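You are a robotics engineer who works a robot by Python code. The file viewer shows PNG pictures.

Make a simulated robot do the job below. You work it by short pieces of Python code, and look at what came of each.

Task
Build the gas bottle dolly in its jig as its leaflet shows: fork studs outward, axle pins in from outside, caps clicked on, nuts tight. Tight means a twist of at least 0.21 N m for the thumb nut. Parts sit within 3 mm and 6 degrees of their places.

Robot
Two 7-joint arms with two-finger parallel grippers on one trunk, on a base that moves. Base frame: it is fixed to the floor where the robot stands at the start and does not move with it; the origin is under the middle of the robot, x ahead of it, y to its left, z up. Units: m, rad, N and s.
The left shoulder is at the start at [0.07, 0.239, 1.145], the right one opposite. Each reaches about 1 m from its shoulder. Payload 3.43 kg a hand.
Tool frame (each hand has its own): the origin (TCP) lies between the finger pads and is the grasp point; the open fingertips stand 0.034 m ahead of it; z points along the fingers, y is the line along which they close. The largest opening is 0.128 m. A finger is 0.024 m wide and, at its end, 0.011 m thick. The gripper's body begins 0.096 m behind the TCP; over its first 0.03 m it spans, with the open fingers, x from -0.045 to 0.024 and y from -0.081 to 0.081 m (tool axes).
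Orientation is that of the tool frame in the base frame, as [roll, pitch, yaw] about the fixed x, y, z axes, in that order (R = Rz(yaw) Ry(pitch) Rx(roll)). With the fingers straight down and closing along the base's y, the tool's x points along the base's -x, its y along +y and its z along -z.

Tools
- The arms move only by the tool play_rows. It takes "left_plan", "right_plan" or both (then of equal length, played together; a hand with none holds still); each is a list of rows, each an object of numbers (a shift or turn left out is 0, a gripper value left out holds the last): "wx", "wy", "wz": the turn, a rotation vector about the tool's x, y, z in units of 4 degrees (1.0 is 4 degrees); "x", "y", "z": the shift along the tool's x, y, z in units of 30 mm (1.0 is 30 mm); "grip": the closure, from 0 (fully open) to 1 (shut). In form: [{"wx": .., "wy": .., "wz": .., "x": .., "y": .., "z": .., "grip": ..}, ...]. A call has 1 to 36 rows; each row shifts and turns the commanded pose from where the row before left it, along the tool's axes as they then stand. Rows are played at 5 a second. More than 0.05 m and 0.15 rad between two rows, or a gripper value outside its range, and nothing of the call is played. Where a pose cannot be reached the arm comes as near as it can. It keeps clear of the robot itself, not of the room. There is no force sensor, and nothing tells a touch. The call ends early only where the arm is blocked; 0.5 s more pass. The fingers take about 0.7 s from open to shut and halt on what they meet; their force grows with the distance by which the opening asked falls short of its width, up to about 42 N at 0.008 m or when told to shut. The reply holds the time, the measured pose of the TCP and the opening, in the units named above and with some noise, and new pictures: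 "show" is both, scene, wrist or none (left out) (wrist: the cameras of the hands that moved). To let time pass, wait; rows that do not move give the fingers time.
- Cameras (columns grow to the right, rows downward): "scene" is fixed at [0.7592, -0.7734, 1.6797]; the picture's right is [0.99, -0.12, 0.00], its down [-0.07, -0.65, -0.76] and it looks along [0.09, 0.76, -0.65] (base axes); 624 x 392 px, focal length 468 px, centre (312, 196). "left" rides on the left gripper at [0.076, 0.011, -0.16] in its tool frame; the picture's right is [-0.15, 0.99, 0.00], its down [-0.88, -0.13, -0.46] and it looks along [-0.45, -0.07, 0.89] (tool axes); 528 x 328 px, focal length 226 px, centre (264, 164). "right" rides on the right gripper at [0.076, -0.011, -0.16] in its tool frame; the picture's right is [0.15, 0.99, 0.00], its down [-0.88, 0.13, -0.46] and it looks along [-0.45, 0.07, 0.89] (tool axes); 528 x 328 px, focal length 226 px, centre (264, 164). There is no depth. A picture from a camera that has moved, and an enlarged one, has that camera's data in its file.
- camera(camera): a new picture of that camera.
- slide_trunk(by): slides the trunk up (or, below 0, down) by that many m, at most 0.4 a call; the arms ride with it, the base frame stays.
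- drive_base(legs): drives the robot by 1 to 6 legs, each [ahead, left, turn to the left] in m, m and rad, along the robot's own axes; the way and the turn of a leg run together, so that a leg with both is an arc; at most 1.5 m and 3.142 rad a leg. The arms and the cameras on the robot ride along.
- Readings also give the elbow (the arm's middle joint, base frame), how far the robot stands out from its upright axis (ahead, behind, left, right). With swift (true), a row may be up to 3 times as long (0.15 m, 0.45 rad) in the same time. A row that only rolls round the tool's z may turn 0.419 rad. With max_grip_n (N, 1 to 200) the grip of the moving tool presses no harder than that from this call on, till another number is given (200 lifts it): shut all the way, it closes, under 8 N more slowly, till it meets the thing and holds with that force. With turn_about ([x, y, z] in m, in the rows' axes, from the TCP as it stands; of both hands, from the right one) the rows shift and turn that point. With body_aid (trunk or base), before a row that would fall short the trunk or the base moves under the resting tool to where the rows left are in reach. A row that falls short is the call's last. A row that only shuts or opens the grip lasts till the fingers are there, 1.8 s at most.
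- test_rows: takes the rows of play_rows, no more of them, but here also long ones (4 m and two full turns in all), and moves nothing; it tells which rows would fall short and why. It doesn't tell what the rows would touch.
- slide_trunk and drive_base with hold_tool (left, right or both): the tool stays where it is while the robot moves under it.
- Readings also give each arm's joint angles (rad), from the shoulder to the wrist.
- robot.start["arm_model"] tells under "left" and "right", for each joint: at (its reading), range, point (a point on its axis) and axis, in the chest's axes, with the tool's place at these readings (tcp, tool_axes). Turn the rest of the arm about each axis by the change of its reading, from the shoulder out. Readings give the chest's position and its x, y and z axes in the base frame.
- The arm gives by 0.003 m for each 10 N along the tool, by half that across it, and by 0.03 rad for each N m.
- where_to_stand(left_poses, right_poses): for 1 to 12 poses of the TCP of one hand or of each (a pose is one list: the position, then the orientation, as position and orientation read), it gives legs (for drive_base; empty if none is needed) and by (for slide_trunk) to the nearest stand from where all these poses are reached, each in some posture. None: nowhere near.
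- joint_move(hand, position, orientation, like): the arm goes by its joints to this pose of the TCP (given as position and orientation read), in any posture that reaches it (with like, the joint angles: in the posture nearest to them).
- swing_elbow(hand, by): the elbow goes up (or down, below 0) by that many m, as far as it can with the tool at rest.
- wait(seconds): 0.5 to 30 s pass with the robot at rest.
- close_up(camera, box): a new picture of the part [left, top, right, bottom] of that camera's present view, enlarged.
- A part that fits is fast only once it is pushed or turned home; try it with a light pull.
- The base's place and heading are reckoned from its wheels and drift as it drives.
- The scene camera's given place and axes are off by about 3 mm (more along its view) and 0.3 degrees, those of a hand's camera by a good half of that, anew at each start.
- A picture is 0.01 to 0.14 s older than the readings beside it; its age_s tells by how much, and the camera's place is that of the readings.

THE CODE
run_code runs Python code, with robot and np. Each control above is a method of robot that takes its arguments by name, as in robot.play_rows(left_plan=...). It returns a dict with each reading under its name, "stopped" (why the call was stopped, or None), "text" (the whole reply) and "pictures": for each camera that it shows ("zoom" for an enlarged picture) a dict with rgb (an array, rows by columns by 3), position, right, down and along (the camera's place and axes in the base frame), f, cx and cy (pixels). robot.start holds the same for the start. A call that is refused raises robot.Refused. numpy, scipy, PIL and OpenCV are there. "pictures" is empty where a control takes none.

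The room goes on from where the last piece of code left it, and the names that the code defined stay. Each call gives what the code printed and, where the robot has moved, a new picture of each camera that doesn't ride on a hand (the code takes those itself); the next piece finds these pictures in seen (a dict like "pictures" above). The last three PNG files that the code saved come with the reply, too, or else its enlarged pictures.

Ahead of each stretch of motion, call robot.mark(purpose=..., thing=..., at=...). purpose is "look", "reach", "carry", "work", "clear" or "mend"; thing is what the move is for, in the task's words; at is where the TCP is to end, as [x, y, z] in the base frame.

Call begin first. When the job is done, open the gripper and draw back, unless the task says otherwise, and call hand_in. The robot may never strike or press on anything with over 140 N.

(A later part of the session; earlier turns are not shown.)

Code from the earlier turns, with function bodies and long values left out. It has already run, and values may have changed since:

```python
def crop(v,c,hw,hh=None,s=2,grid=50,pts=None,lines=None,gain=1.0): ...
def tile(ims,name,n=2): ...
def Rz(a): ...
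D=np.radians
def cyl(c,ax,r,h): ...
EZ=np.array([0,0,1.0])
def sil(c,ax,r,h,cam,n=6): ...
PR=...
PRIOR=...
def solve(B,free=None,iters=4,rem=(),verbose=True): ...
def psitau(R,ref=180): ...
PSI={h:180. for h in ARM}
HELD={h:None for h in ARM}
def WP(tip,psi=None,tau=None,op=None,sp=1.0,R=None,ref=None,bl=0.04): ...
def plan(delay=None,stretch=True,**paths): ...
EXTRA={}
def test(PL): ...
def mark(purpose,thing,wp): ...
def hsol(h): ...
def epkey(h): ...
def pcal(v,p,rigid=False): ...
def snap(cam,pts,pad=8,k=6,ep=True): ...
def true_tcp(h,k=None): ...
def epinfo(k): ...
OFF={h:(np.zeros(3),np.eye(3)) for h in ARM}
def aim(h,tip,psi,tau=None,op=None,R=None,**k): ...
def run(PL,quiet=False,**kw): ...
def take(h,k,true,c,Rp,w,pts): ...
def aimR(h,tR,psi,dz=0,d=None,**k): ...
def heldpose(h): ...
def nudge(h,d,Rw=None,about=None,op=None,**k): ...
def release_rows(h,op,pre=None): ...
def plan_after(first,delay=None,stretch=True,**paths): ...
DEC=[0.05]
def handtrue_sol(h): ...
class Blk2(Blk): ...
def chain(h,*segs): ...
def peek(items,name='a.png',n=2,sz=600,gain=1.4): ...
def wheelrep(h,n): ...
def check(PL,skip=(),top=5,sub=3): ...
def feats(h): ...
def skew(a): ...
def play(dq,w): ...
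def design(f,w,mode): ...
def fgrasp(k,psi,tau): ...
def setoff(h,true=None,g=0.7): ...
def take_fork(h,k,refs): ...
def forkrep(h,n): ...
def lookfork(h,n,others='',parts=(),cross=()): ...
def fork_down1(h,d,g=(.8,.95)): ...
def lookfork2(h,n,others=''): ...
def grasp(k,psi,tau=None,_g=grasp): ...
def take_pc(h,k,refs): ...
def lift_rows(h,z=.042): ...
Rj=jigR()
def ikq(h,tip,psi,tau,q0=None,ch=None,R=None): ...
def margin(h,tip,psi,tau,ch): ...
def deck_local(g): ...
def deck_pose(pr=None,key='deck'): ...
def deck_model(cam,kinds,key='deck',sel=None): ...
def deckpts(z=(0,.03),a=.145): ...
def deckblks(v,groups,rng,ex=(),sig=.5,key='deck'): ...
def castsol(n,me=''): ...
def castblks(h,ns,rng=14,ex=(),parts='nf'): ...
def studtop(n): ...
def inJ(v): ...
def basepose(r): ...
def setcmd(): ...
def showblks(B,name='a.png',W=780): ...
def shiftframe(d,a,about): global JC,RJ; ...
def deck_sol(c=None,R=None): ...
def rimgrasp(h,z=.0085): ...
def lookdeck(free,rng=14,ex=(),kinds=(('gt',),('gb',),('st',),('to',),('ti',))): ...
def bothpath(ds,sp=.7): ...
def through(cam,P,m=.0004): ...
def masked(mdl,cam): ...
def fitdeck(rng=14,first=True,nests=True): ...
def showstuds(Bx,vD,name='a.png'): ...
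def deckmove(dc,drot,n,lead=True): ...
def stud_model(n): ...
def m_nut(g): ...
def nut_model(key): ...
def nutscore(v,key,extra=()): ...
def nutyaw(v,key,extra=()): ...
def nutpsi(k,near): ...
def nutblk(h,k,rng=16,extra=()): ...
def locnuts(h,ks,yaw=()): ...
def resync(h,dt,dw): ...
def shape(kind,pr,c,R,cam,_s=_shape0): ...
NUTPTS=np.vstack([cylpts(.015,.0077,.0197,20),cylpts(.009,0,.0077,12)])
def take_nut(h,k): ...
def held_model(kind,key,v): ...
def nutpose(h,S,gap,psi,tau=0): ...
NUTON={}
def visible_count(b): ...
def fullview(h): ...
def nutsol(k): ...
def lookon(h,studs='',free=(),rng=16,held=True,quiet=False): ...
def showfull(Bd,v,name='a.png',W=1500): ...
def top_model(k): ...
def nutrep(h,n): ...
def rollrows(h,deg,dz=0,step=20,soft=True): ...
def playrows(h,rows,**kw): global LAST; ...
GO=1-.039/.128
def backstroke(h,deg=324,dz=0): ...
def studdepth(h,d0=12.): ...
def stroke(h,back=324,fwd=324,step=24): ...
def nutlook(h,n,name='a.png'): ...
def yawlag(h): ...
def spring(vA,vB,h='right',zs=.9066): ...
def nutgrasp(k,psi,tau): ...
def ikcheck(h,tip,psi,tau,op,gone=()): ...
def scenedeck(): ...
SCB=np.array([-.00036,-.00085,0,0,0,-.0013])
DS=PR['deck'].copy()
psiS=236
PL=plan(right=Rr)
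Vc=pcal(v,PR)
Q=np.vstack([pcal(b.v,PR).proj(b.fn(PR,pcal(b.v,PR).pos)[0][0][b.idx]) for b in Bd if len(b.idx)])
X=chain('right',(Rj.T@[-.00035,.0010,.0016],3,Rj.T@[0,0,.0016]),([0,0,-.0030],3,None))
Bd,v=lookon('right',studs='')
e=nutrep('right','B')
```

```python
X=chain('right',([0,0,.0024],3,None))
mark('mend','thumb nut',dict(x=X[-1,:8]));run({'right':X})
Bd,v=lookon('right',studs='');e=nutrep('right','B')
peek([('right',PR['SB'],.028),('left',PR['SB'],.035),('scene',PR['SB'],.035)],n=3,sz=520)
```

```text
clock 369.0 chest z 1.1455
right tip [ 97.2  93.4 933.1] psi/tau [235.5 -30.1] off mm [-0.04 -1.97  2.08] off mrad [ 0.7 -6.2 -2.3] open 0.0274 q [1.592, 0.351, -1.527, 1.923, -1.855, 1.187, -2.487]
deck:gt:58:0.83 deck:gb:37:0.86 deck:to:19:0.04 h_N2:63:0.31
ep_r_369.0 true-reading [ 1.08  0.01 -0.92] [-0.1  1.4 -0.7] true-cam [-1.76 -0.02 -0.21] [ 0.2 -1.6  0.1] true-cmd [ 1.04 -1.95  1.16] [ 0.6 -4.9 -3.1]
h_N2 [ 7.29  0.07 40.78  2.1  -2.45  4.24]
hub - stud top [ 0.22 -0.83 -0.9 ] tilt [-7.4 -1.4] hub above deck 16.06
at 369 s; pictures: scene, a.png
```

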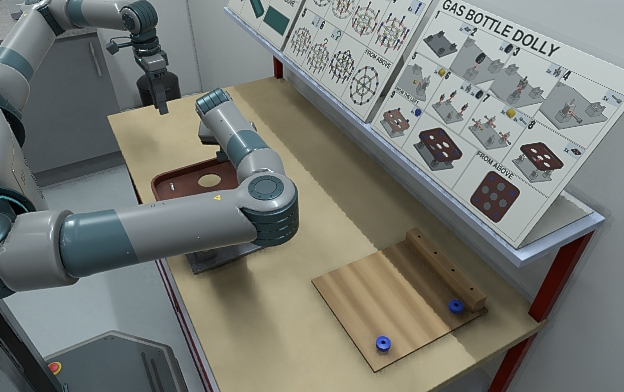

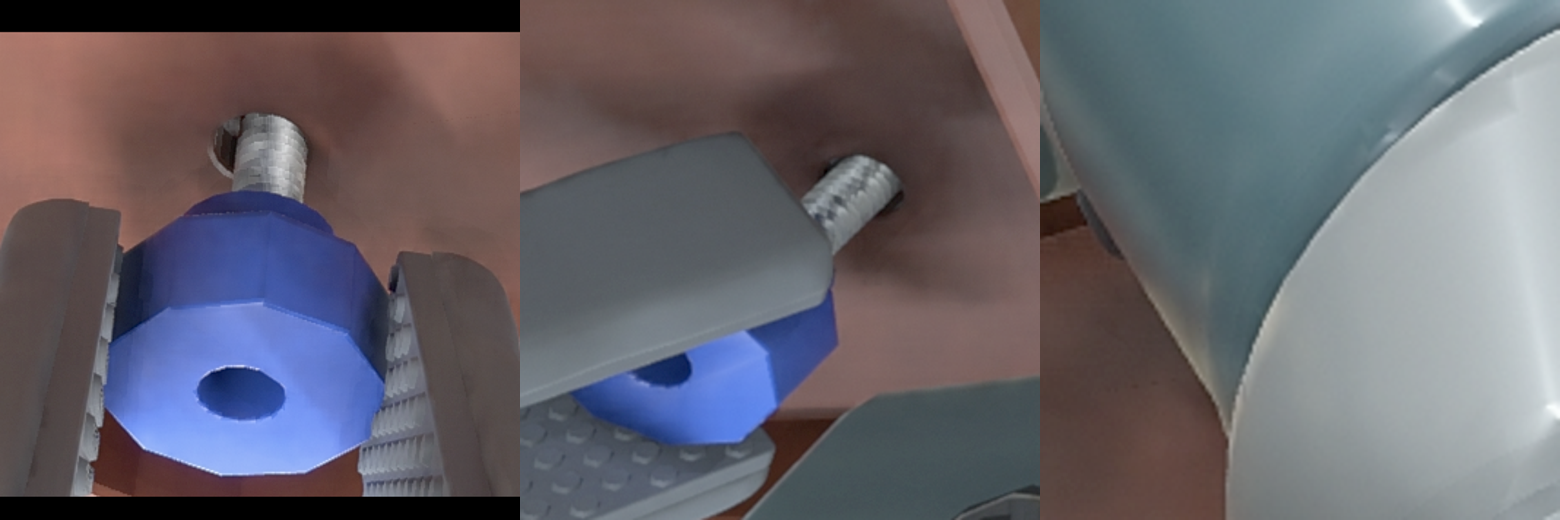

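```python
def shaft_model(k,z0=.003,z1=.016): return [k],lambda pr,cam:(sil(pr[k]-EZ*(z0+z1)/2,EZ,.00395,z1-z0,cam,9),[])
def stereo(n,h='right',show=True):
    cn,Rn=heldpose(h);key='Nq';yaw=np.arctan2(Rn[1,0],Rn[0,0]);PR[key]=np.r_[cn,0,0,yaw];PRIOR[key]=(PR[key].copy(),np.array([.001,.001,.001,.006,.006,.03]))
    PRIOR['S'+n]=(PR['S'+n].copy(),np.array([.001,.001,.0001]))
    BdL,vL=lookon('left',studs='',quiet=True);out=[];ims=[]
    for g in(h,'left'):
        pts=[PR['S'+n]+[a*.02,b*.02,z] for a in(-1,1) for b in(-1,1) for z in(-.018,.028)];v=snap(g,pts,2);hs=handtrue_sol(h)
        out.append(Blk2(v,key,nut_model(key),extra=hs+[cyl(PR['S'+n]-EZ*.009,EZ,.004,.017)]).first(6))
        out.append(Blk2(v,'S'+n,shaft_model('S'+n),extra=hs+nutsol(key),sig=.3).rematch(6))
    solve(out,free=[key,'S'+n],rem=(3,2))
    print('nut - stud',np.round((PR[key][:3]-PR['S'+n])*1000,2))
    for i in(0,2):
        Vc=pcal(out[i].v,PR);Q=np.vstack([Vc.proj(b.fn(PR,Vc.pos)[0][0][b.idx]) for b in out[i:i+2]]);hw=int(np.ptp(Q,axis=0).max()/2+25);ims.append(crop(Vc,(Q.max(0)+Q.min(0))/2,hw,s=350/hw,grid=0,pts=Q,gain=1.4))
    tile(ims,'a.png',2);return PR[key][:3]-PR['S'+n]
e=stereo('B')
```

```text
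Nq [   96.19    90.41   923.16     0.49    -2.58 -2499.52] +- [ 0.08  0.08  0.04  3.24  3.82 15.03]
SB [ 96.77  92.5  923.55] +- [0.02 0.03 0.1 ]
r:Nq:62:0.43 r:SB:9:0.17 l:Nq:27:0.31 l:SB:15:0.15
nut - stud [-0.58 -2.09 -0.39]
at 369 s; pictures: a.png
```

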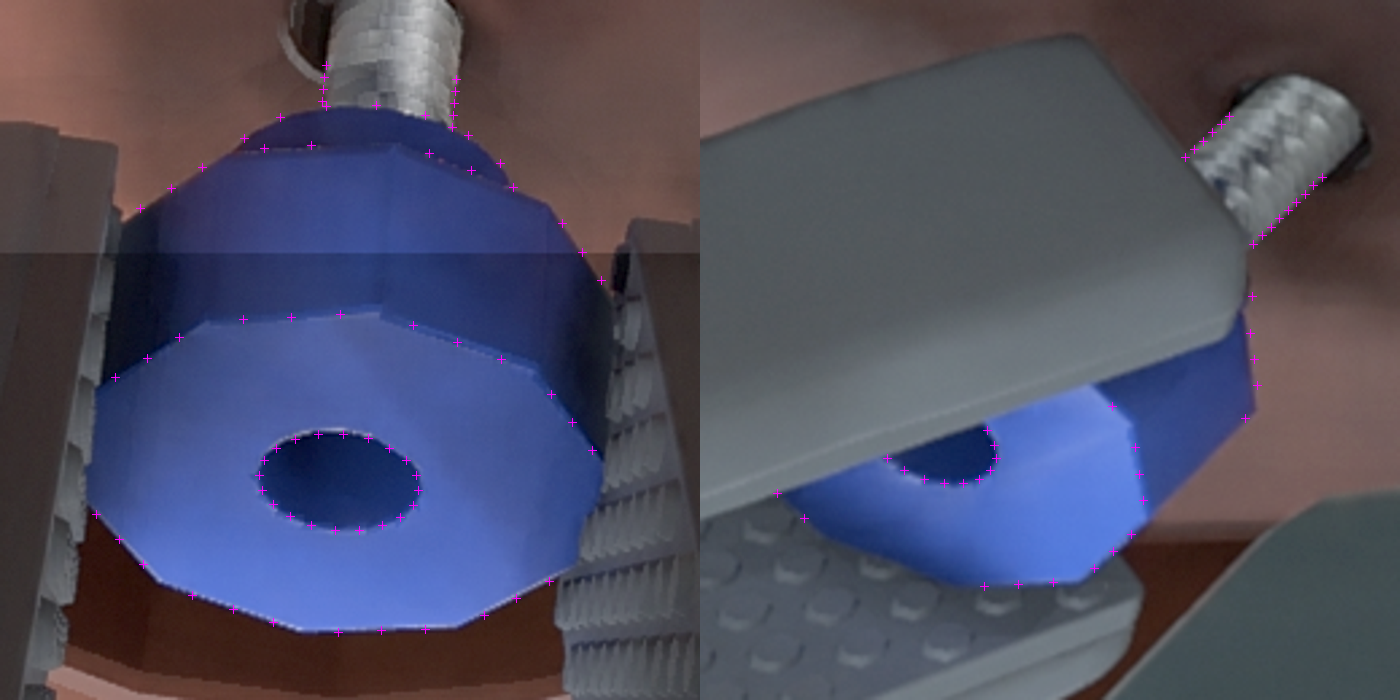

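```python
X=chain('right',(Rj.T@[.0005,.0019,0],4,None),([0,0,-.0022],3,None))
mark('mend','thumb nut',dict(x=X[-1,:8]));run({'right':X})
Bd,v=lookon('right',studs='');nutrep('right','B');e=stereo('B')
```

```text
clock 370.8 chest z 1.1455
right tip [ 96.1  95.1 931.2] psi/tau [235.7 -29.9] off mm [-1.62 -2.14  2.41] off mrad [-1.1 -1.8  0.2] open 0.0274 q [1.587, 0.346, -1.531, 1.918, -1.857, 1.185, -2.489]
deck:gt:55:0.94 deck:gb:29:0.83 deck:to:19:0.22 h_N2:63:0.29
ep_r_370.8 true-reading [ 2.12  0.05 -2.35] [ 0.2 -0.1 -1.4] true-cam [-1.11  0.59 -0.43] [ 1.1 -1.4 -0.2] true-cmd [ 0.5  -2.09  0.06] [-0.9 -1.9 -1.2]
h_N2 [ 7.32  0.09 40.73  1.23 -1.8   3.84]
hub - stud top [-0.26  0.19 -4.15] tilt [-3.7  0.3] hub above deck 12.81
Nq [   96.3     92.3    919.73    -1.89    -1.78 -2493.52] +- [ 0.08  0.07  0.04  3.07  3.86 14.89]
SB [ 96.73  92.56 923.55] +- [0.02 0.04 0.1 ]
r:Nq:63:0.38 r:SB:6:0.29 l:Nq:28:0.17 l:SB:4:0.08
nut - stud [-0.43 -0.26 -3.82]
at 371 s; pictures: scene, a.png
```

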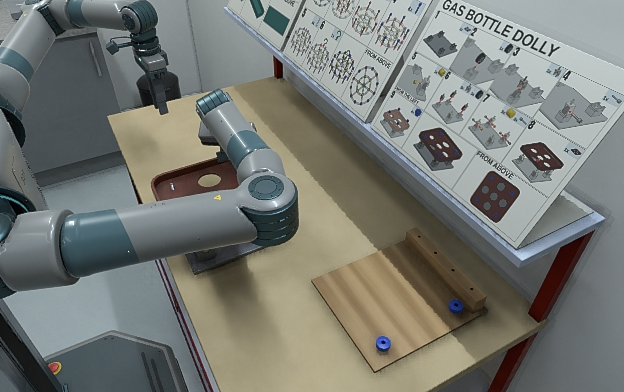

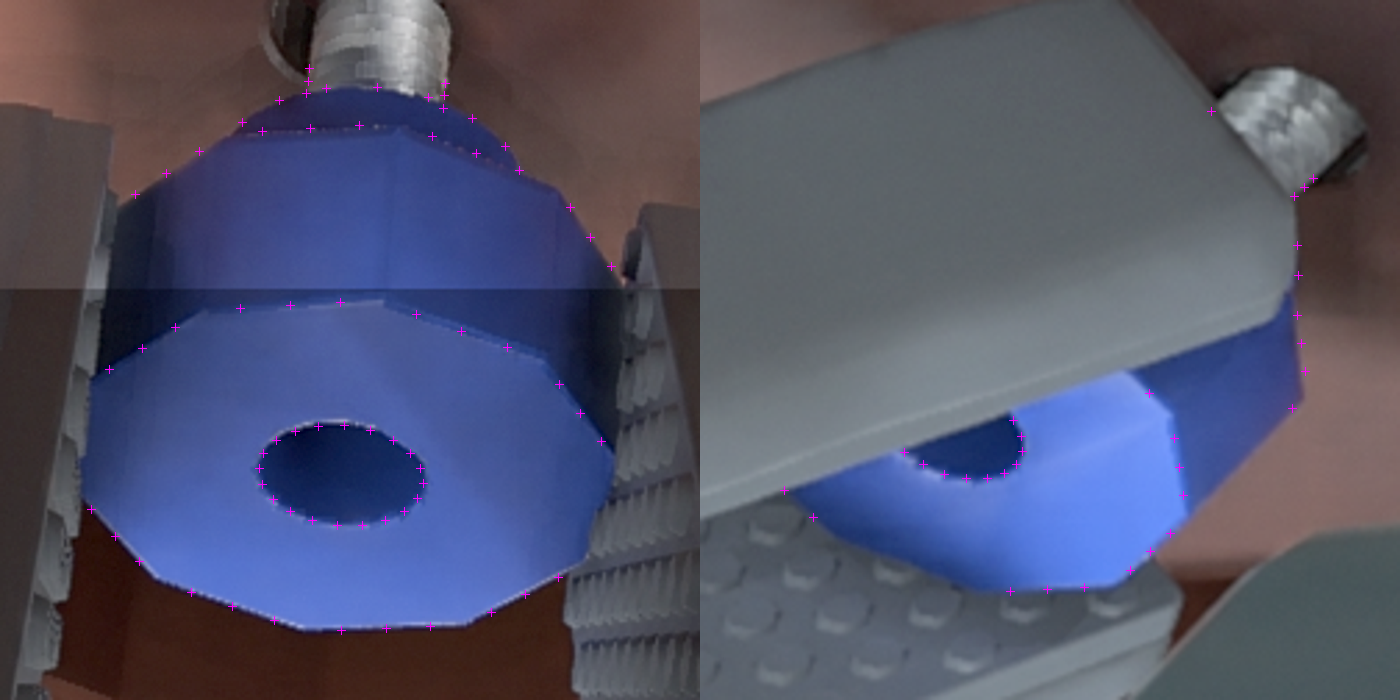

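```python
X=chain('right',([.0001,0,-.0078],5,None))
mark('carry','thumb nut',dict(x=X[-1,:8]));run({'right':X})
Bd,v=lookon('right',studs='');e=nutrep('right','B');cn,Rn=heldpose('right')
yawB=np.arctan2(Rn[1,0],Rn[0,0]);print(np.degrees(yawB))
peek([('right',PR['SB'],.028),('left',PR['SB'],.035)],n=2,sz=520)
```

```text
clock 372.4 chest z 1.1443
right tip [ 97.5  95.4 921.8] psi/tau [235.6 -30.1] off mm [-0.31 -1.81  0.77] off mrad [ 3.1 -2.6 -0.8] open 0.0274 q [1.574, 0.349, -1.536, 1.92, -1.873, 1.175, -2.489]
deck:gt:59:0.87 deck:gb:38:0.80 deck:to:19:0.08 h_N2:63:0.31
ep_r_372.4 true-reading [ 1.46 -0.05 -0.65] [ 0.2  1.1 -0.4] true-cam [-0.31  0.7  -0.24] [ 0.1 -1.8  0.1] true-cmd [ 1.15 -1.85  0.13] [ 3.3 -1.6 -1.3]
h_N2 [ 7.45  0.09 40.52  2.43 -1.05  5.28]
hub - stud top [  0.41   0.22 -11.77] tilt [-3.2 -3.1] hub above deck 5.19
-142.73817789814083
at 372 s; pictures: scene, a.png
```

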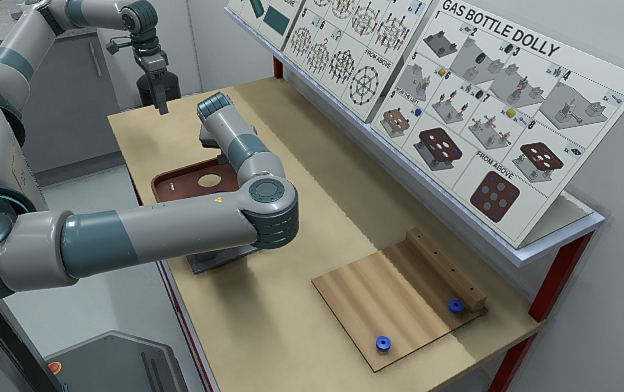

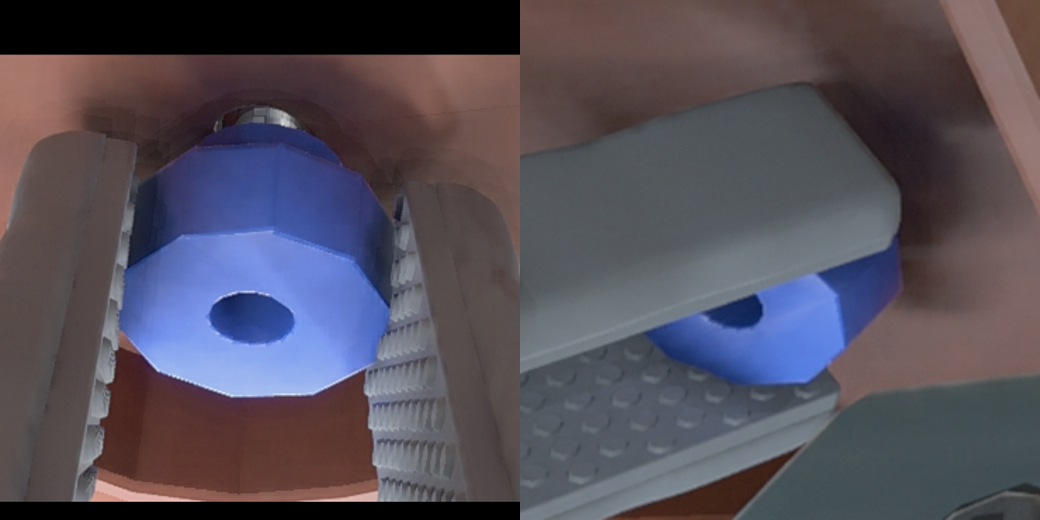

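```python
def upright(n,cn,Rn,near,zt=.009):
    h='right';yaw=np.arctan2(Rn[1,0],Rn[0,0]);k='N'+n;PR[k]=np.r_[PR['S'+n][:2],PR['S'+n][2]-.0112,0,0,yaw];NUTON[n]=k;HELD[h]=None
    EXTRA['n'+n]=[cyl(PR[k][:3]+EZ*.01,EZ,.015,.02)];psi=nutpsi(k,near);DEC[0]=.08
    PL=plan_after({h:release_rows(h,.040)},right=[aim(h,PR[k][:3]+EZ*zt,psi,0,.040,sp=.8)]);check(PL);return PL,psi
OFF['right']=(np.array([.0005,-.0012,.0005]),np.eye(3))
PL,psiS=upright('B',cn,Rn,236);print(psiS)
mark('reach','thumb nut',dict(x=PL['right'][-1,:8]));run(PL)
def nutfree(h,n):
    k='N'+n;Bd,v=lookon(h,studs='',quiet=True);PRIOR[k]=(PR[k].copy(),np.array([.0008,.0008,.0006,.01,.01,.2]));nutyaw(snap(h,[PR[k][:3]+[a*.018,b*.018,z] for a in(-1,1) for b in(-1,1) for z in(0,.02)],2),k,hsol(h)) if False else None
    b=nutblk(h,k,12);solve([b],free=[k],rem=(3,2),verbose=False);p,R=true_tcp(h);t=R.T@(PR[k][:3]-p)
    print('nut in tool',np.round(t*1000,2),'psi of flats %.1f hand %.1f'%(nutpsi(k,PSI[h]),psitau(R,PSI[h])[0]),'tilt',np.round(PR[k][3:5]*1000,1),'pts',len(b.idx));epinfo(epkey(h));return b,t
b,t=nutfree('right','B');tile([b.show(sz=600)],'a.png',1)
```

```text
right rows 30 ikerr 0.0000 margin (0.27, 7, 28) q [ 1.56  0.05 -1.42  1.43 -1.6   1.71 -2.73] | nB:-9.9@0 fB:0.4@0 sB:0.9@0 deck:8.4@2 wB:21.8@0
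  between arms 116 mm @29
235.26182210185917
clock 375.2 chest z 1.1443
right tip [ 97.1  91.8 920.6] psi/tau [235.3   0.1] off mm [ 0.9  -1.99 -0.25] off mrad [0.4 4.1 1.5] open 0.0405 q [1.681, 0.066, -1.595, 1.452, -1.461, 1.567, -2.728]
nut in tool [ 0.39  0.38 41.31] psi of flats 233.9 hand 235.2 tilt [-2.7  3. ] pts 65
ep_r_375.2 true-reading [ 0.24  0.35 -0.9 ] [-1.3 -1.2 -2. ] true-cam [ 0.18  0.04 -0.54] [ 1.4 -0.  -1.6] true-cmd [ 1.14 -1.65 -1.15] [-0.9  2.9 -0.5]
at 375 s; pictures: scene, a.png
```

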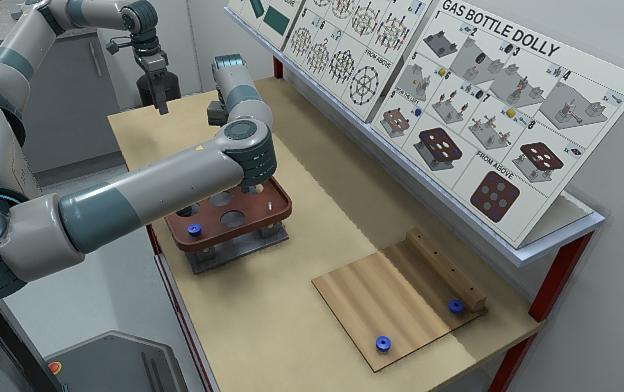

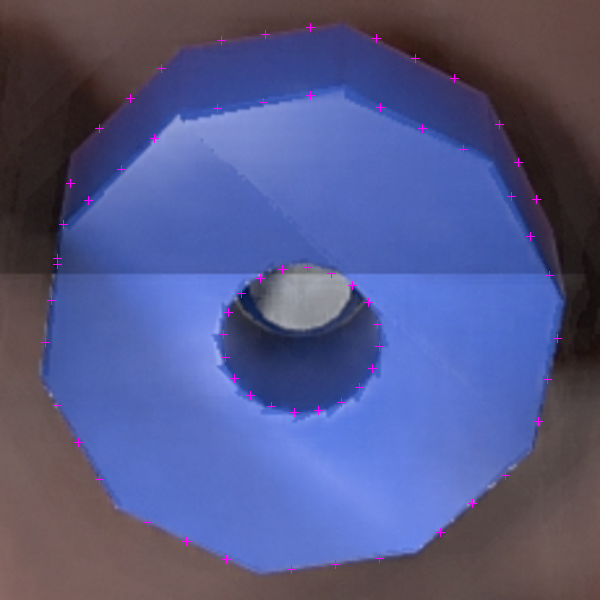

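```python
def regrip_model(h,n):
    k='N'+n;p,R=true_tcp(h);psi=psitau(R,PSI[h])[0];key='h_'+k
    take(h,k,(p,R),PR[k][:3],Rz(D(psi-18)),.0284,NUTPTS);NUTON.pop(n,None);EXTRA.pop('n'+n,None)
    PRIOR[key]=(np.r_[0,0,PR[key][2],0,0,0],np.array([.001,.0004,.002,.008,.008,.1]))
regrip_model('right','B')
mark('work','thumb nut',nudge('right',[0,0,-.0035]))
playrows('right',[dict(grip=1.0)],max_grip_n=5)
ims=[nutlook('right','B')];z0=PR['h_NB'][2];Bd,v=lookon('right',studs='',held=False)
playrows('right',[dict(z=.0035/3/.03)]*3)
ims.append(nutlook('right','B'));print('slip',(z0-PR['h_NB'][2])*1000);Bd,v=lookon('right',studs='',held=False)
tile(ims,'a.png',2)
```

```text
clock 376.9 chest z 1.1443
right tip [ 97.1  91.5 920.6] psi/tau [235.3   0.2] off mm [ 0.85 -2.25 -0.25] off mrad [-0.7  6.1  1.5] open 0.0276 q [1.681, 0.066, -1.593, 1.45, -1.459, 1.567, -2.73]
stud top above hub bottom 10.80 nut yaw in hand 1.8 deg
in hand [ 0.36 -0.03 41.09] hand psi 235.3 j7 -2.73 open 0.0276
deck:gt:66:0.80 deck:gb:30:0.86 deck:to:21:0.12
ep_r_376.9 true-reading [ 0.27  0.43 -0.94] [-0.3 -0.9 -1.6] true-cam [ 1.13  0.46 -1.01] [ 0.5 -1.6 -1.7] true-cmd [ 1.12 -1.82 -1.19] [-1.   5.1 -0.1]
clock 377.6 chest z 1.1444
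right tip [ 97.   91.6 920.5] psi/tau [235.3   0. ] off mm [ 0.74 -2.18  3.15] off mrad [2.  3.  1.5] open 0.0276 q [1.681, 0.068, -1.593, 1.454, -1.463, 1.566, -2.726]
stud top above hub bottom 12.20 nut yaw in hand 2.3 deg
in hand [ 0.32 -0.03 41.  ] hand psi 235.3 j7 -2.726 open 0.0276
slip 0.09289037311961679
deck:gt:66:0.83 deck:gb:30:0.88 deck:to:20:0.20
ep_r_377.6 true-reading [ 0.3   0.35 -1.02] [-1.5 -1.4 -1.2] true-cam [ 0.08  1.31 -1.46] [ 2.  -0.4 -0.6] true-cmd [ 1.03 -1.83  2.13] [0.6 1.5 0.3]
at 378 s; pictures: scene, a.png
```

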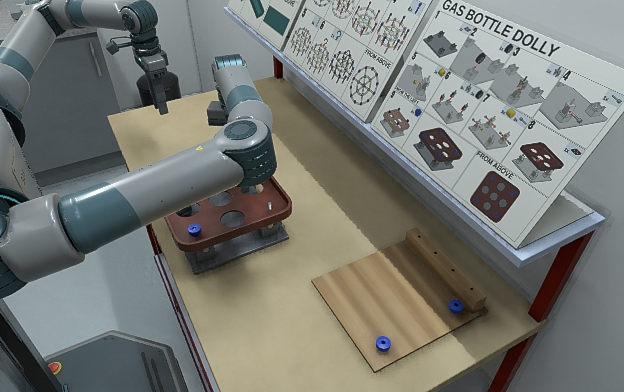

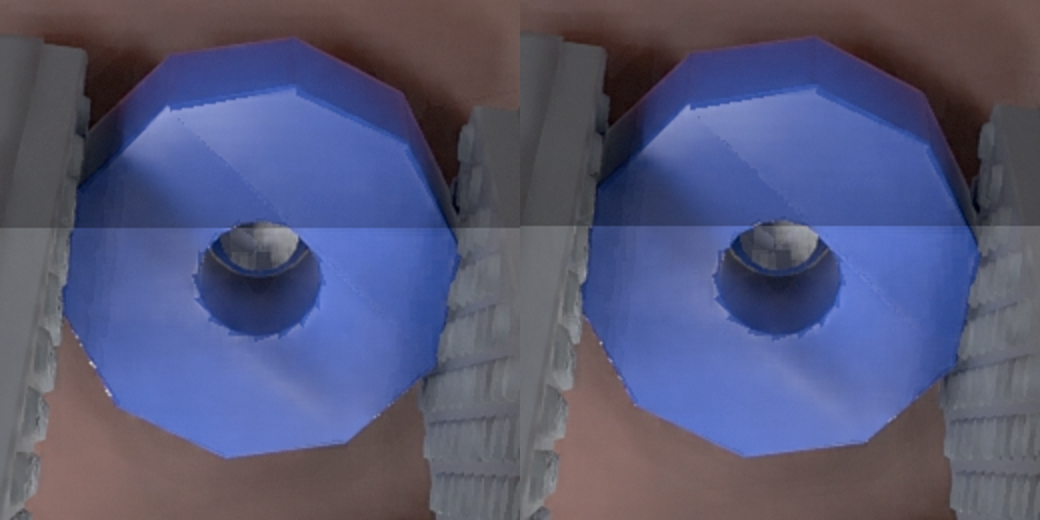

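```python
mark('work','thumb nut',nudge('right',[0,0,-.003]))
playrows('right',[dict(grip=1.0)]+rollrows('right',324,dz=-.001,step=22),max_grip_n=20,swift=True)
ims=[nutlook('right','B')];tile(ims,'a.png',1)
```

```text
clock 381.6 chest z 1.1454
right tip [ 95.7  92.  918.6] psi/tau [-88.5   0. ] off mm [-0.52 -1.74  0.25] off mrad [-0.   1.6  4.2] open 0.0272 q [1.948, 0.009, -1.988, 1.459, -1.127, 1.232, 2.836]
stud top above hub bottom 11.90 nut yaw in hand 4.3 deg
in hand [ 0.19  0.01 40.95] hand psi -88.5 j7 2.836 open 0.0272
at 382 s; pictures: scene, a.png
```

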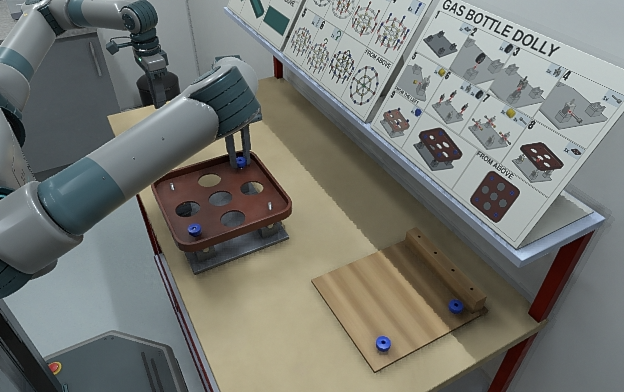

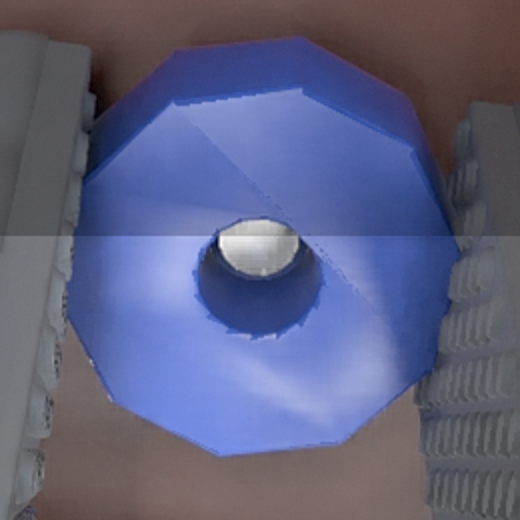

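```python
ims=[]
for i in range(3):
    stroke('right');ims.append(nutlook('right','B'))
tile(ims,'a.png',3)
```

```text
clock 389.9 chest z 1.1454
right tip [ 96.5  91.1 918.2] psi/tau [-88.8   0.3] off mm [ 0.23 -2.68  0.98] off mrad [-6.1  2.5 -1.8] open 0.0271 q [1.932, 0.009, -1.969, 1.45, -1.147, 1.257, 2.848]
stud top above hub bottom 13.15 nut yaw in hand -2.8 deg
in hand [-0.42  0.   40.95] hand psi -88.8 j7 2.848 open 0.0271
clock 398.3 chest z 1.1433
right tip [ 96.7  90.8 916.8] psi/tau [-88.9   0.3] off mm [ 0.44 -2.98  0.7 ] off mrad [-6.1  2.5 -2.8] open 0.0271 q [1.925, 0.01, -1.96, 1.452, -1.157, 1.264, 2.854]
stud top above hub bottom 14.00 nut yaw in hand -13.4 deg
in hand [-0.93  0.   40.82] hand psi -88.9 j7 2.854 open 0.0271
clock 406.4 chest z 1.144
right tip [ 94.8  91.2 916.1] psi/tau [-88.8   0.5] off mm [-1.42 -2.59  1.13] off mrad [-8.  -0.8 -1.8] open 0.0271 q [1.92, 0.012, -1.955, 1.456, -1.168, 1.264, 2.859]
stud top above hub bottom 15.25 nut yaw in hand 13.4 deg
in hand [-1.02  0.02 40.95] hand psi -88.8 j7 2.859 open 0.0271
at 406 s; pictures: scene, a.png
```

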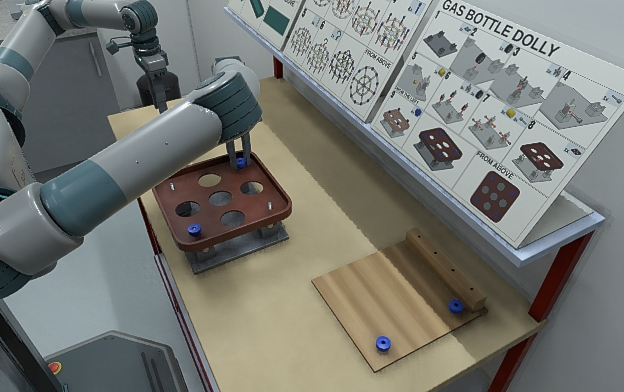

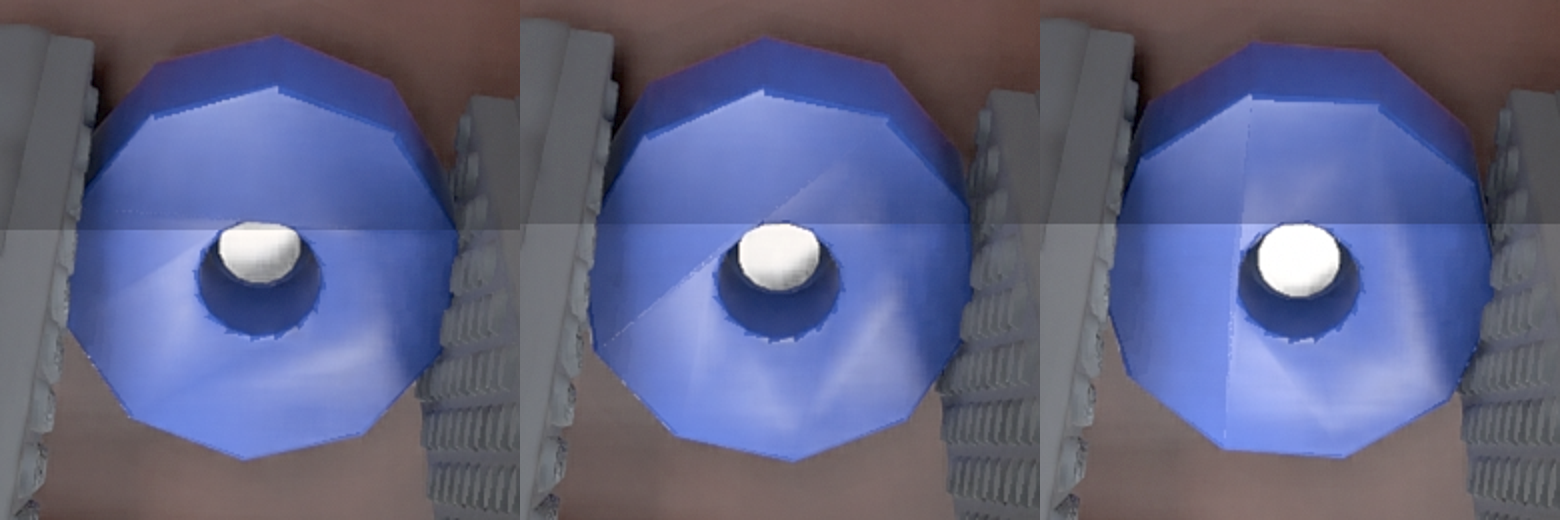

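```python
y0=np.degrees(PR['h_NB'][5])
GF_N=22
rows=[dict(grip=GO)]+rollrows('right',-270,step=24)+[dict(),dict(grip=1.0)]+rollrows('right',180,dz=.0006,step=24)[:-1]+[dict(wz=v/4) for v in(12,11,10,9,8,7,5)]
print(sum(r.get('wz',0)*4 for r in rows)+270)
playrows('right',rows,max_grip_n=GF_N,swift=True)
ims=[nutlook('right','B')];print('yaw if no slip',(y0+270+18)%36-18);tile(ims,'a.png',1)
```

```text
230.75
clock 413.7 chest z 1.143
right tip [ 95.9  91.4 915. ] psi/tau [-49.2   0.1] off mm [-0.34 -2.38  0.59] off mrad [-3.8  2.8  5.2] open 0.0286 q [1.861, 0.037, -1.869, 1.456, -1.241, 1.332, 2.192]
stud top above hub bottom 15.75 nut yaw in hand -2.1 deg
in hand [-0.51  0.11 40.82] hand psi -49.2 j7 2.192 open 0.0286
yaw if no slip -4.638833536732534
at 414 s; pictures: scene, a.png
```

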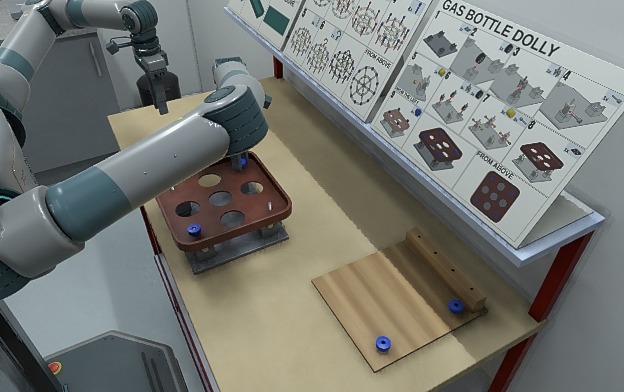

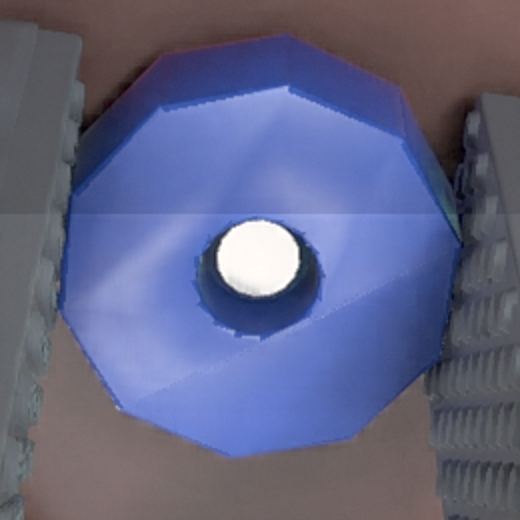

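```python
def leave_nut(n):
    cn,Rn=heldpose('right');HELD['right']=None;k='N'+n
    PR[k]=np.r_[PR['S'+n][:2],PR['S'+n][2]-.016,0,0,np.arctan2(Rn[1,0],Rn[0,0])];NUTON[n]=k;EXTRA['n'+n]=[cyl(PR[k][:3]+EZ*.01,EZ,.015,.02)]
Bd,v=lookon('right',studs='',held=False);leave_nut('B')
psiN=nutpsi('N1',160);GN=nutgrasp('N1',psiN,0);OFF['right']=(np.array([-.0003,-.0012,.0009]),np.eye(3));DEC[0]=.08
Rr=[nudge('right',[0,0,.045],op=.040,sp=.6,bl=.018),WP([.13,-.22,.965],70,0,.040),aim('right',GN+[0,.02,.065],psiN-8,0,.040,bl=.03),aim('right',GN+EZ*.022,psiN,0,.040,sp=.5)]
PL=plan_after({'right':release_rows('right',.040)},right=Rr);check(PL,skip=('sB','nB','fB'));print(len(PL['right']));test(PL)
```

```text
deck:gt:139:0.76 deck:gb:73:0.78 deck:to:15:0.20
ep_r_413.7 true-reading [ 1.05  0.4  -1.85] [1.  0.  0.2] true-cam [ 0.04  0.71 -0.37] [ 1.  -0.8  3.3] true-cmd [ 0.71 -1.99 -1.26] [-2.8  2.8  5.3]
right rows 105 ikerr 0.0000 margin (0.23, 6, 48) q [ 1.45  1.02 -1.43  1.34 -1.64  1.59 -2.55] | deck:7.9@2 n1:8.7@104 wB:21.2@0 tray:27.3@104 table:33.3@104
  between arms 145 mm @2
35
  test: every row is in reach
at 414 s; pictures: scene, 5571_zoom.png, 5572_zoom.png, 5573_zoom.png
```

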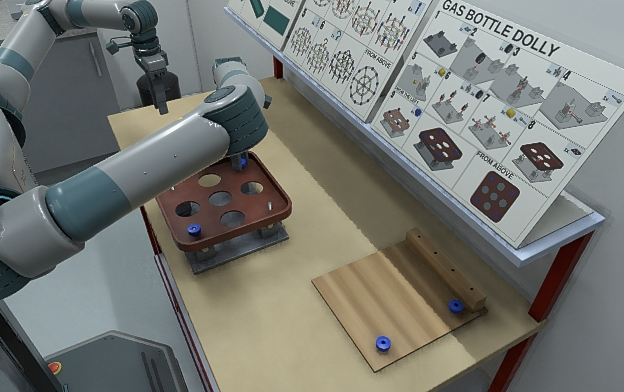

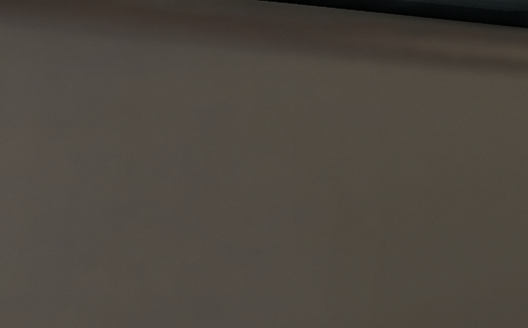

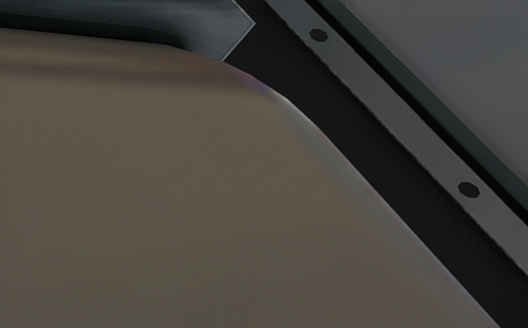

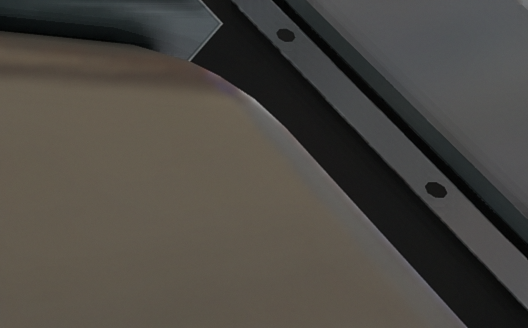

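```python
mark('clear','thumb nut',Rr[0]);run({'right':PL['right'][:1]},quiet=True)
mark('reach','thumb nut',aim('right',GN,psiN,0));run({'right':PL['right'][1:]})
b=locnuts('right',['N1','N3'])
dprev=DS.copy();vS=scenedeck()
peek([('scene',np.r_[PR['jig'][:2],.91],.17),('scene',PR['SB'],.03),('right',PR['N1'][:3]+EZ*.015,.035)],n=3,sz=520)
```

```text
clock 422.4 chest z 1.1424
right tip [ 149.8 -509.2  856.2] psi/tau [164.8   0.1] off mm [ 0.3  -0.73  1.6 ] off mrad [3.7 0.  2.9] open 0.0396 q [1.628, 1.028, -1.702, 1.363, -1.524, 1.492, -2.546]
N1:62:0.25 yaw 3.6 N3:0:nan yaw -24.4
ep_r_422.4 true-reading [ 0.77 -0.6  -0.01] [-0.6 -1.1 -0.6] true-cam [ 1.35  0.43 -0.28] [ 0.4 -1.1  1. ] true-cmd [ 1.07 -1.33  1.59] [ 3.1 -1.1  2.3]
deck [  2.29  -1.62 901.5    0.87  -0.32  -8.68] +- [0.12 0.25 0.2  1.26 1.45 1.61]
s:deck:gt:159:0.20 s:deck:gb:72:0.19
A [-92.54  93.67 923.55] was [-92.88  92.98 923.55]
D [ 96.05 -97.05 923.55] was [ 95.63 -97.6  923.55]
at 422 s; pictures: scene, a.png
```

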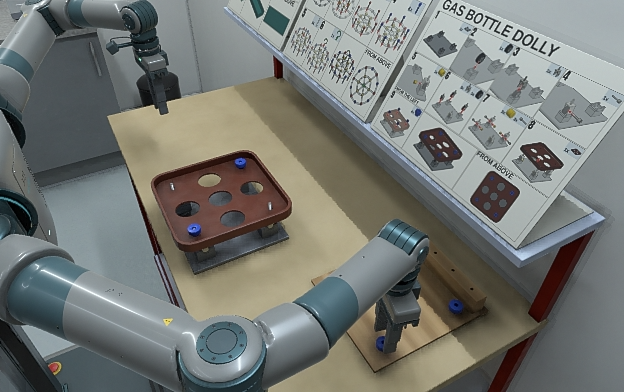

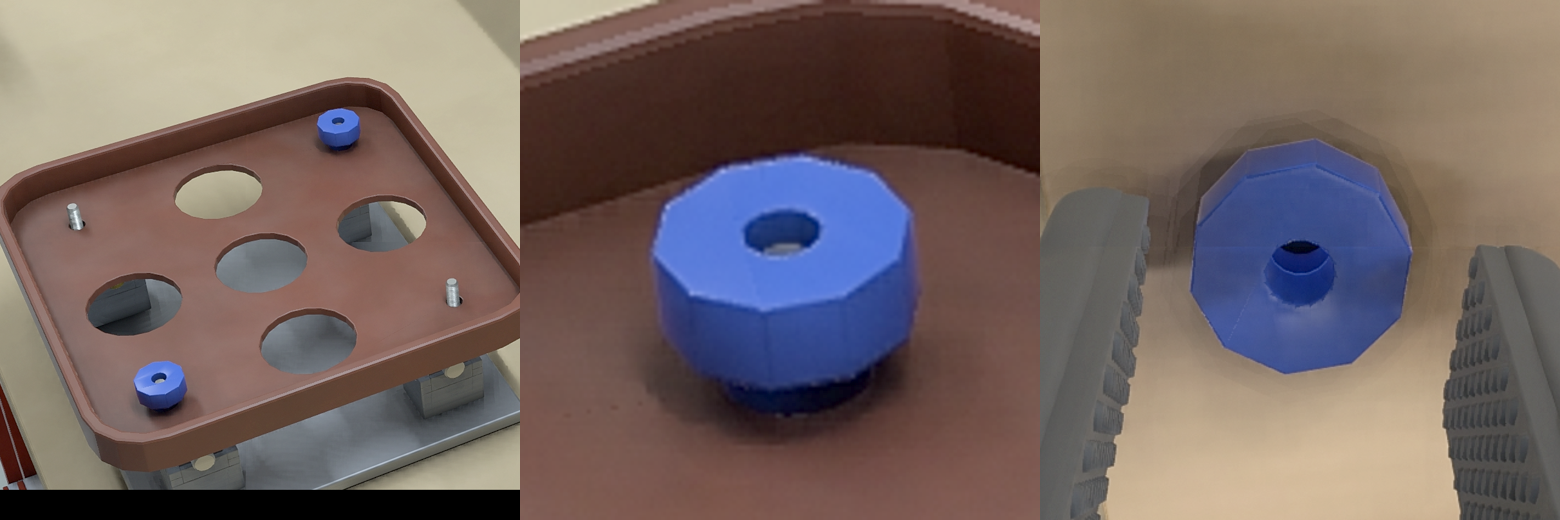

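```python
DS=PR['deck'].copy();PR['deck']=np.r_[DS[:2]+SCB[:2],.90145,0,0,DS[5]+SCB[5]]
for n in 'AD': PR['S'+n]=np.r_[PR['T'+n][:2]+[-.0003,-.0004],.92355]
psiN=nutpsi('N1',160);GN=nutgrasp('N1',psiN,0)
setoff('right');DEC[0]=.06;PL=plan(right=[aim('right',GN,psiN,0,.040,sp=.35)]);check(PL,skip=('n1',))
PL['right']=np.vstack([PL['right'],np.r_[PL['right'][-1,:8],0.0]]);run(PL,max_grip_n=20)
epkey('right');hb=take_nut('right','N1');tile([hb.show(sz=600)],'a.png',1)
psiS=272;tn=nutpose('right',PR['SA'],.004,psiS);print(tn[0],psitau(tn[1],psiS))
OFF['right']=(np.array([.0005,-.0012,0]),np.eye(3));DEC[0]=.06
Rr=[nudge('right',[-.003,.005,.05],op=0.,sp=.6,bl=.03),WP([.07,-.27,.965],200,0,0.),aimR('right',tn,psiS,d=[.012,-.035,.03],op=0.,bl=.025),aimR('right',tn,psiS,op=0.,sp=.5)]
PL=plan(right=Rr);check(PL);print(len(PL['right']));test(PL)
```

```text
right offset [ 0.66 -1.29  1.38] [ 1.6 -0.5  1.2]
right rows 15 ikerr 0.0000 margin (0.44, 7, 7) q [ 1.51  1.02 -1.59  1.35 -1.59  1.5  -2.56] | tray:4.8@14 table:10.8@14 shelf:88.6@0 n3:158.4@0 rack:178.4@14
  between arms 359 mm @0
clock 425.1 chest z 1.1417
right tip [ 148.6 -510.2  834.4] psi/tau [165.7   0.1] off mm [ 0.16 -1.85  2.28] off mrad [3.4 0.  4.3] open 0.0289 q [1.618, 1.025, -1.747, 1.363, -1.517, 1.44, -2.564]
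h_N1 [ 0.3   0.01 40.58 -0.42  1.39  0.51] +- [ 0.16  0.11  0.3   6.02  5.09 13.21]
r:h_N1:56:0.24
[-0.0928  0.0936  0.9341] (np.float64(271.66732966834667), np.float64(-0.022217547796510553))
right rows 69 ikerr 0.0000 margin (0.19, 7, 53) q [ 1.57  0.04 -1.39  1.99 -1.5   1.74 -2.79] | tray:0.5@0 sA:5.0@68 fA:5.3@68 table:6.5@0 deck:17.7@68
  between arms 132 mm @68
23
  test: every row is in reach
at 425 s; pictures: scene, a.png
```

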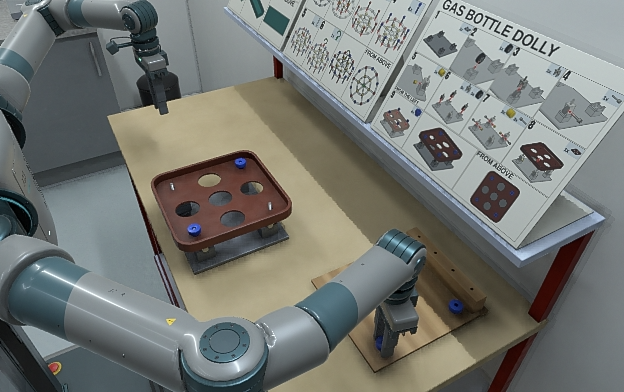

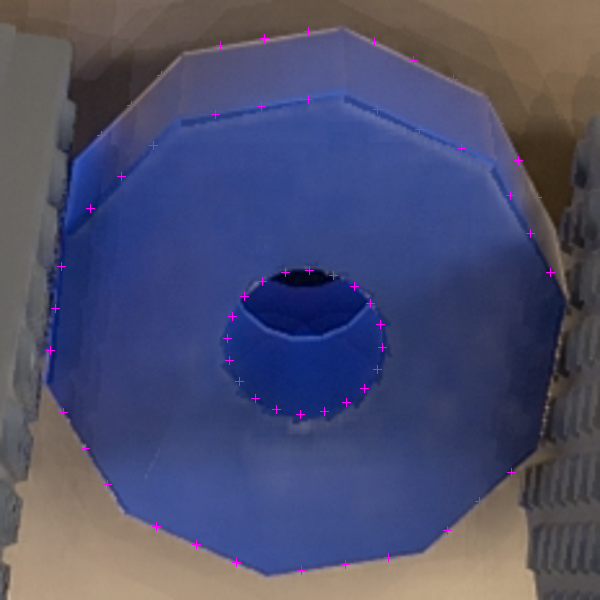

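```python
PRIOR['SA']=(PR['SA'].copy(),np.array([.0006,.0006,.0002]))
Bd,v=lookon('left',studs='A',free=['SA']);SAl=PR['SA'].copy()
tn=nutpose('right',PR['SA'],.004,psiS)
Rr[2:]=[aimR('right',tn,psiS,d=[.012,-.035,.03],op=0.,bl=.025),aimR('right',tn,psiS,op=0.,sp=.5)];PL=plan(right=Rr)
mark('carry','thumb nut',aimR('right',nutpose('right',PR['SA'],-.011,psiS),psiS));run(PL)
Bd,v=lookon('right',studs='B' if False else '');nutrep('right','A')
def stereo2(n,h='right'):
    cn,Rn=heldpose(h);key='Nq';yaw=np.arctan2(Rn[1,0],Rn[0,0]);PR[key]=np.r_[cn,0,0,yaw];PRIOR[key]=(PR[key].copy(),np.array([.001,.001,.001,.006,.006,.03]))
    PRIOR['S'+n]=(PR['S'+n].copy(),np.array([.0004,.0004,.0001]))
    BdL,vL=lookon('left',studs='',quiet=True);out=[];ims=[]
    for g in(h,'left'):
        pts=[PR['S'+n]+[a*.02,b*.02,z] for a in(-1,1) for b in(-1,1) for z in(-.018,.028)];v=snap(g,pts,2);hs=handtrue_sol(h)
        bl=[Blk2(v,key,nut_model(key),extra=hs+[cyl(PR['S'+n]-EZ*.009,EZ,.004,.017)]).first(6)]
        b=Blk2(v,'S'+n,shaft_model('S'+n),extra=hs+nutsol(key),sig=.3)
        if visible_count(b)>=4: bl.append(b.rematch(5))
        out.append(bl)
    solve(sum(out,[]),free=[key,'S'+n],rem=(3,2))
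    print('nut - stud',np.round((PR[key][:3]-PR['S'+n])*1000,2))
    for bl in out:
        Vc=pcal(bl[0].v,PR);Q=np.vstack([Vc.proj(b.fn(PR,Vc.pos)[0][0][b.idx]) for b in bl]);hw=int(np.ptp(Q,axis=0).max()/2+25);ims.append(crop(Vc,(Q.max(0)+Q.min(0))/2,hw,s=350/hw,grid=0,pts=Q,gain=1.4))
    tile(ims,'a.png',2);return PR[key][:3]-PR['S'+n]
e=stereo2('A')
```

```text
deck:gt:77:0.48 deck:gb:33:0.40 deck:to:22:0.06 SA:57:0.28
ep_l_425.1 true-reading [ 0.53  0.25 -0.1 ] [ 0.5  0.  -1.4] true-cam [ 0.61 -1.   -0.41] [-0.9 -0.8 -1.7] true-cmd [-2.25  0.65 -0.7 ] [ 3.4 -3.8  3.4]
SA [-92.6   93.87 923.47]
clock 430.7 chest z 1.1448
right tip [-93.7  93.6 936.9] psi/tau [271.7   0. ] off mm [-0.65 -1.76  2.85] off mrad [-0.5  3.4  1.1] open 0.0289 q [1.745, 0.066, -1.553, 2.009, -1.403, 1.522, -2.806]
deck:gt:78:1.06 deck:gb:38:0.74 deck:to:21:1.26 h_N1:55:0.37
ep_r_430.7 true-reading [ 0.46 -0.02 -0.13] [-1.9 -0.6 -0.6] true-cam [ 0.5   0.81 -0.07] [-2.   1.2  0.1] true-cmd [-0.2  -1.78  2.71] [-2.4  2.8  0.5]
h_N1 [ 0.16  0.01 40.76 -0.61  3.45 -0.55]
hub - stud top [-0.72 -0.46  6.54] tilt [2.9 4.5] hub above deck 23.42
Nq [  -92.79    93.75   929.58     0.81   -10.75 -1852.72] +- [ 0.07  0.07  0.04  3.47  3.96 10.55]
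SA [-92.42  93.67 923.47] +- [0.03 0.38 0.1 ]
r:Nq:52:0.81 l:Nq:17:0.93 l:SA:17:0.26
nut - stud [-0.37  0.07  6.11]
at 431 s; pictures: scene, a.png
```

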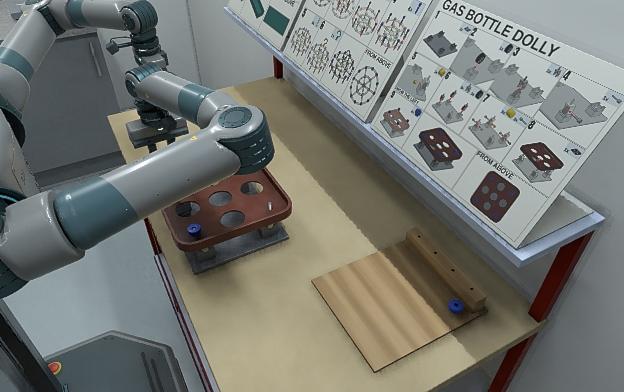

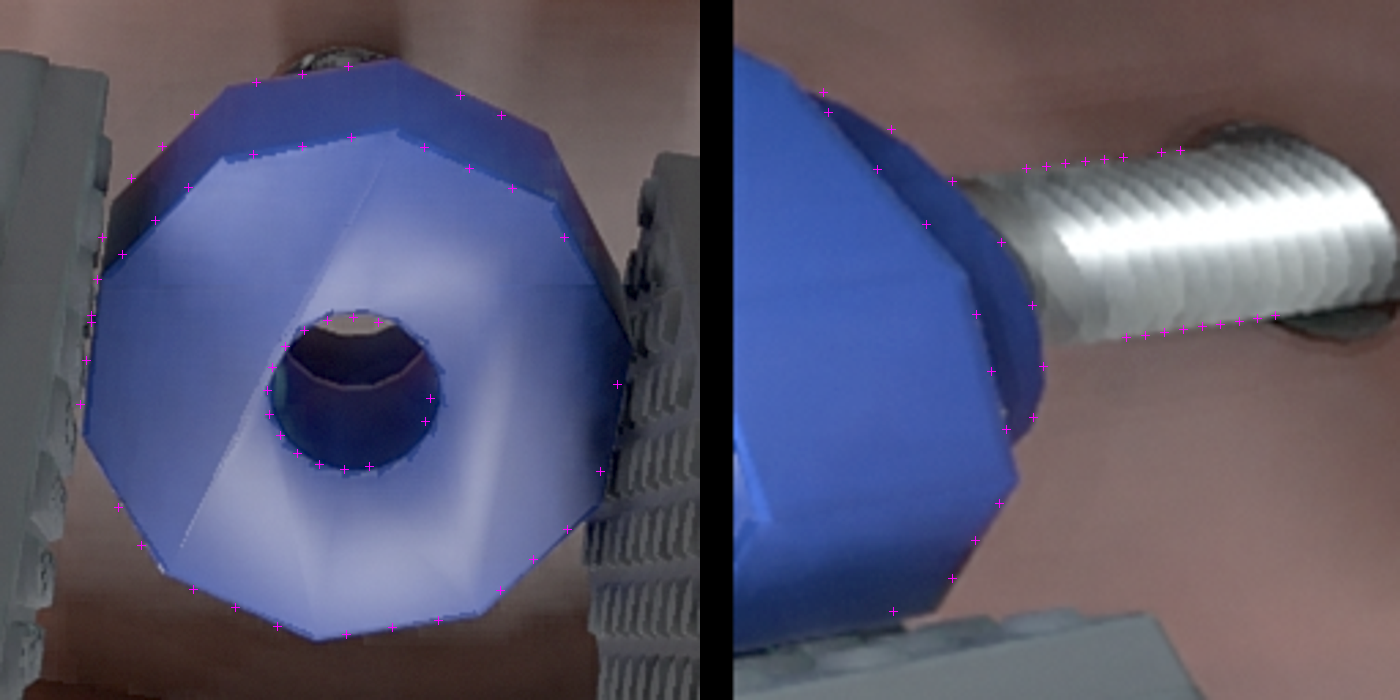

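```python
X=chain('right',(Rj.T@[.00055,.0002,-.0045],3,Rj.T@[.00055,.0002,0]),([0,0,-.0048],4,None))
mark('carry','thumb nut',dict(x=X[-1,:8]));run({'right':X})
Bd,v=lookon('right',studs='');nutrep('right','A');e=stereo2('A')
```

```text
clock 432.5 chest z 1.1448
right tip [-93.8  94.1 927.6] psi/tau [271.7   0.1] off mm [-1.3  -1.45  2.85] off mrad [-2.5  3.3  1.1] open 0.0289 q [1.731, 0.065, -1.567, 2.011, -1.421, 1.515, -2.805]
deck:gt:76:1.18 deck:gb:36:0.85 deck:to:20:0.97 h_N1:58:0.45
ep_r_432.5 true-reading [ 0.83 -0.13 -0.44] [-1.6  0.5 -1. ] true-cam [-1.2   1.01  0.04] [-2.2  2.4 -1.1] true-cmd [-0.46 -1.58  2.4 ] [-4.1  3.8  0.2]
h_N1 [ 0.23  0.   40.66 -0.84  3.43  2.89]
hub - stud top [-0.62  0.06 -2.97] tilt [4.2 6.2] hub above deck 13.91
Nq [  -92.69    94.03   919.99    -1.96    -3.01 -1834.39] +- [ 0.08  0.06  0.04  2.89  4.05 10.05]
SA [-92.44  93.78 923.47] +- [0.03 0.39 0.1 ]
r:Nq:51:0.67 l:Nq:25:0.68 l:SA:6:0.21
nut - stud [-0.25  0.26 -3.48]
at 432 s; pictures: scene, a.png
```

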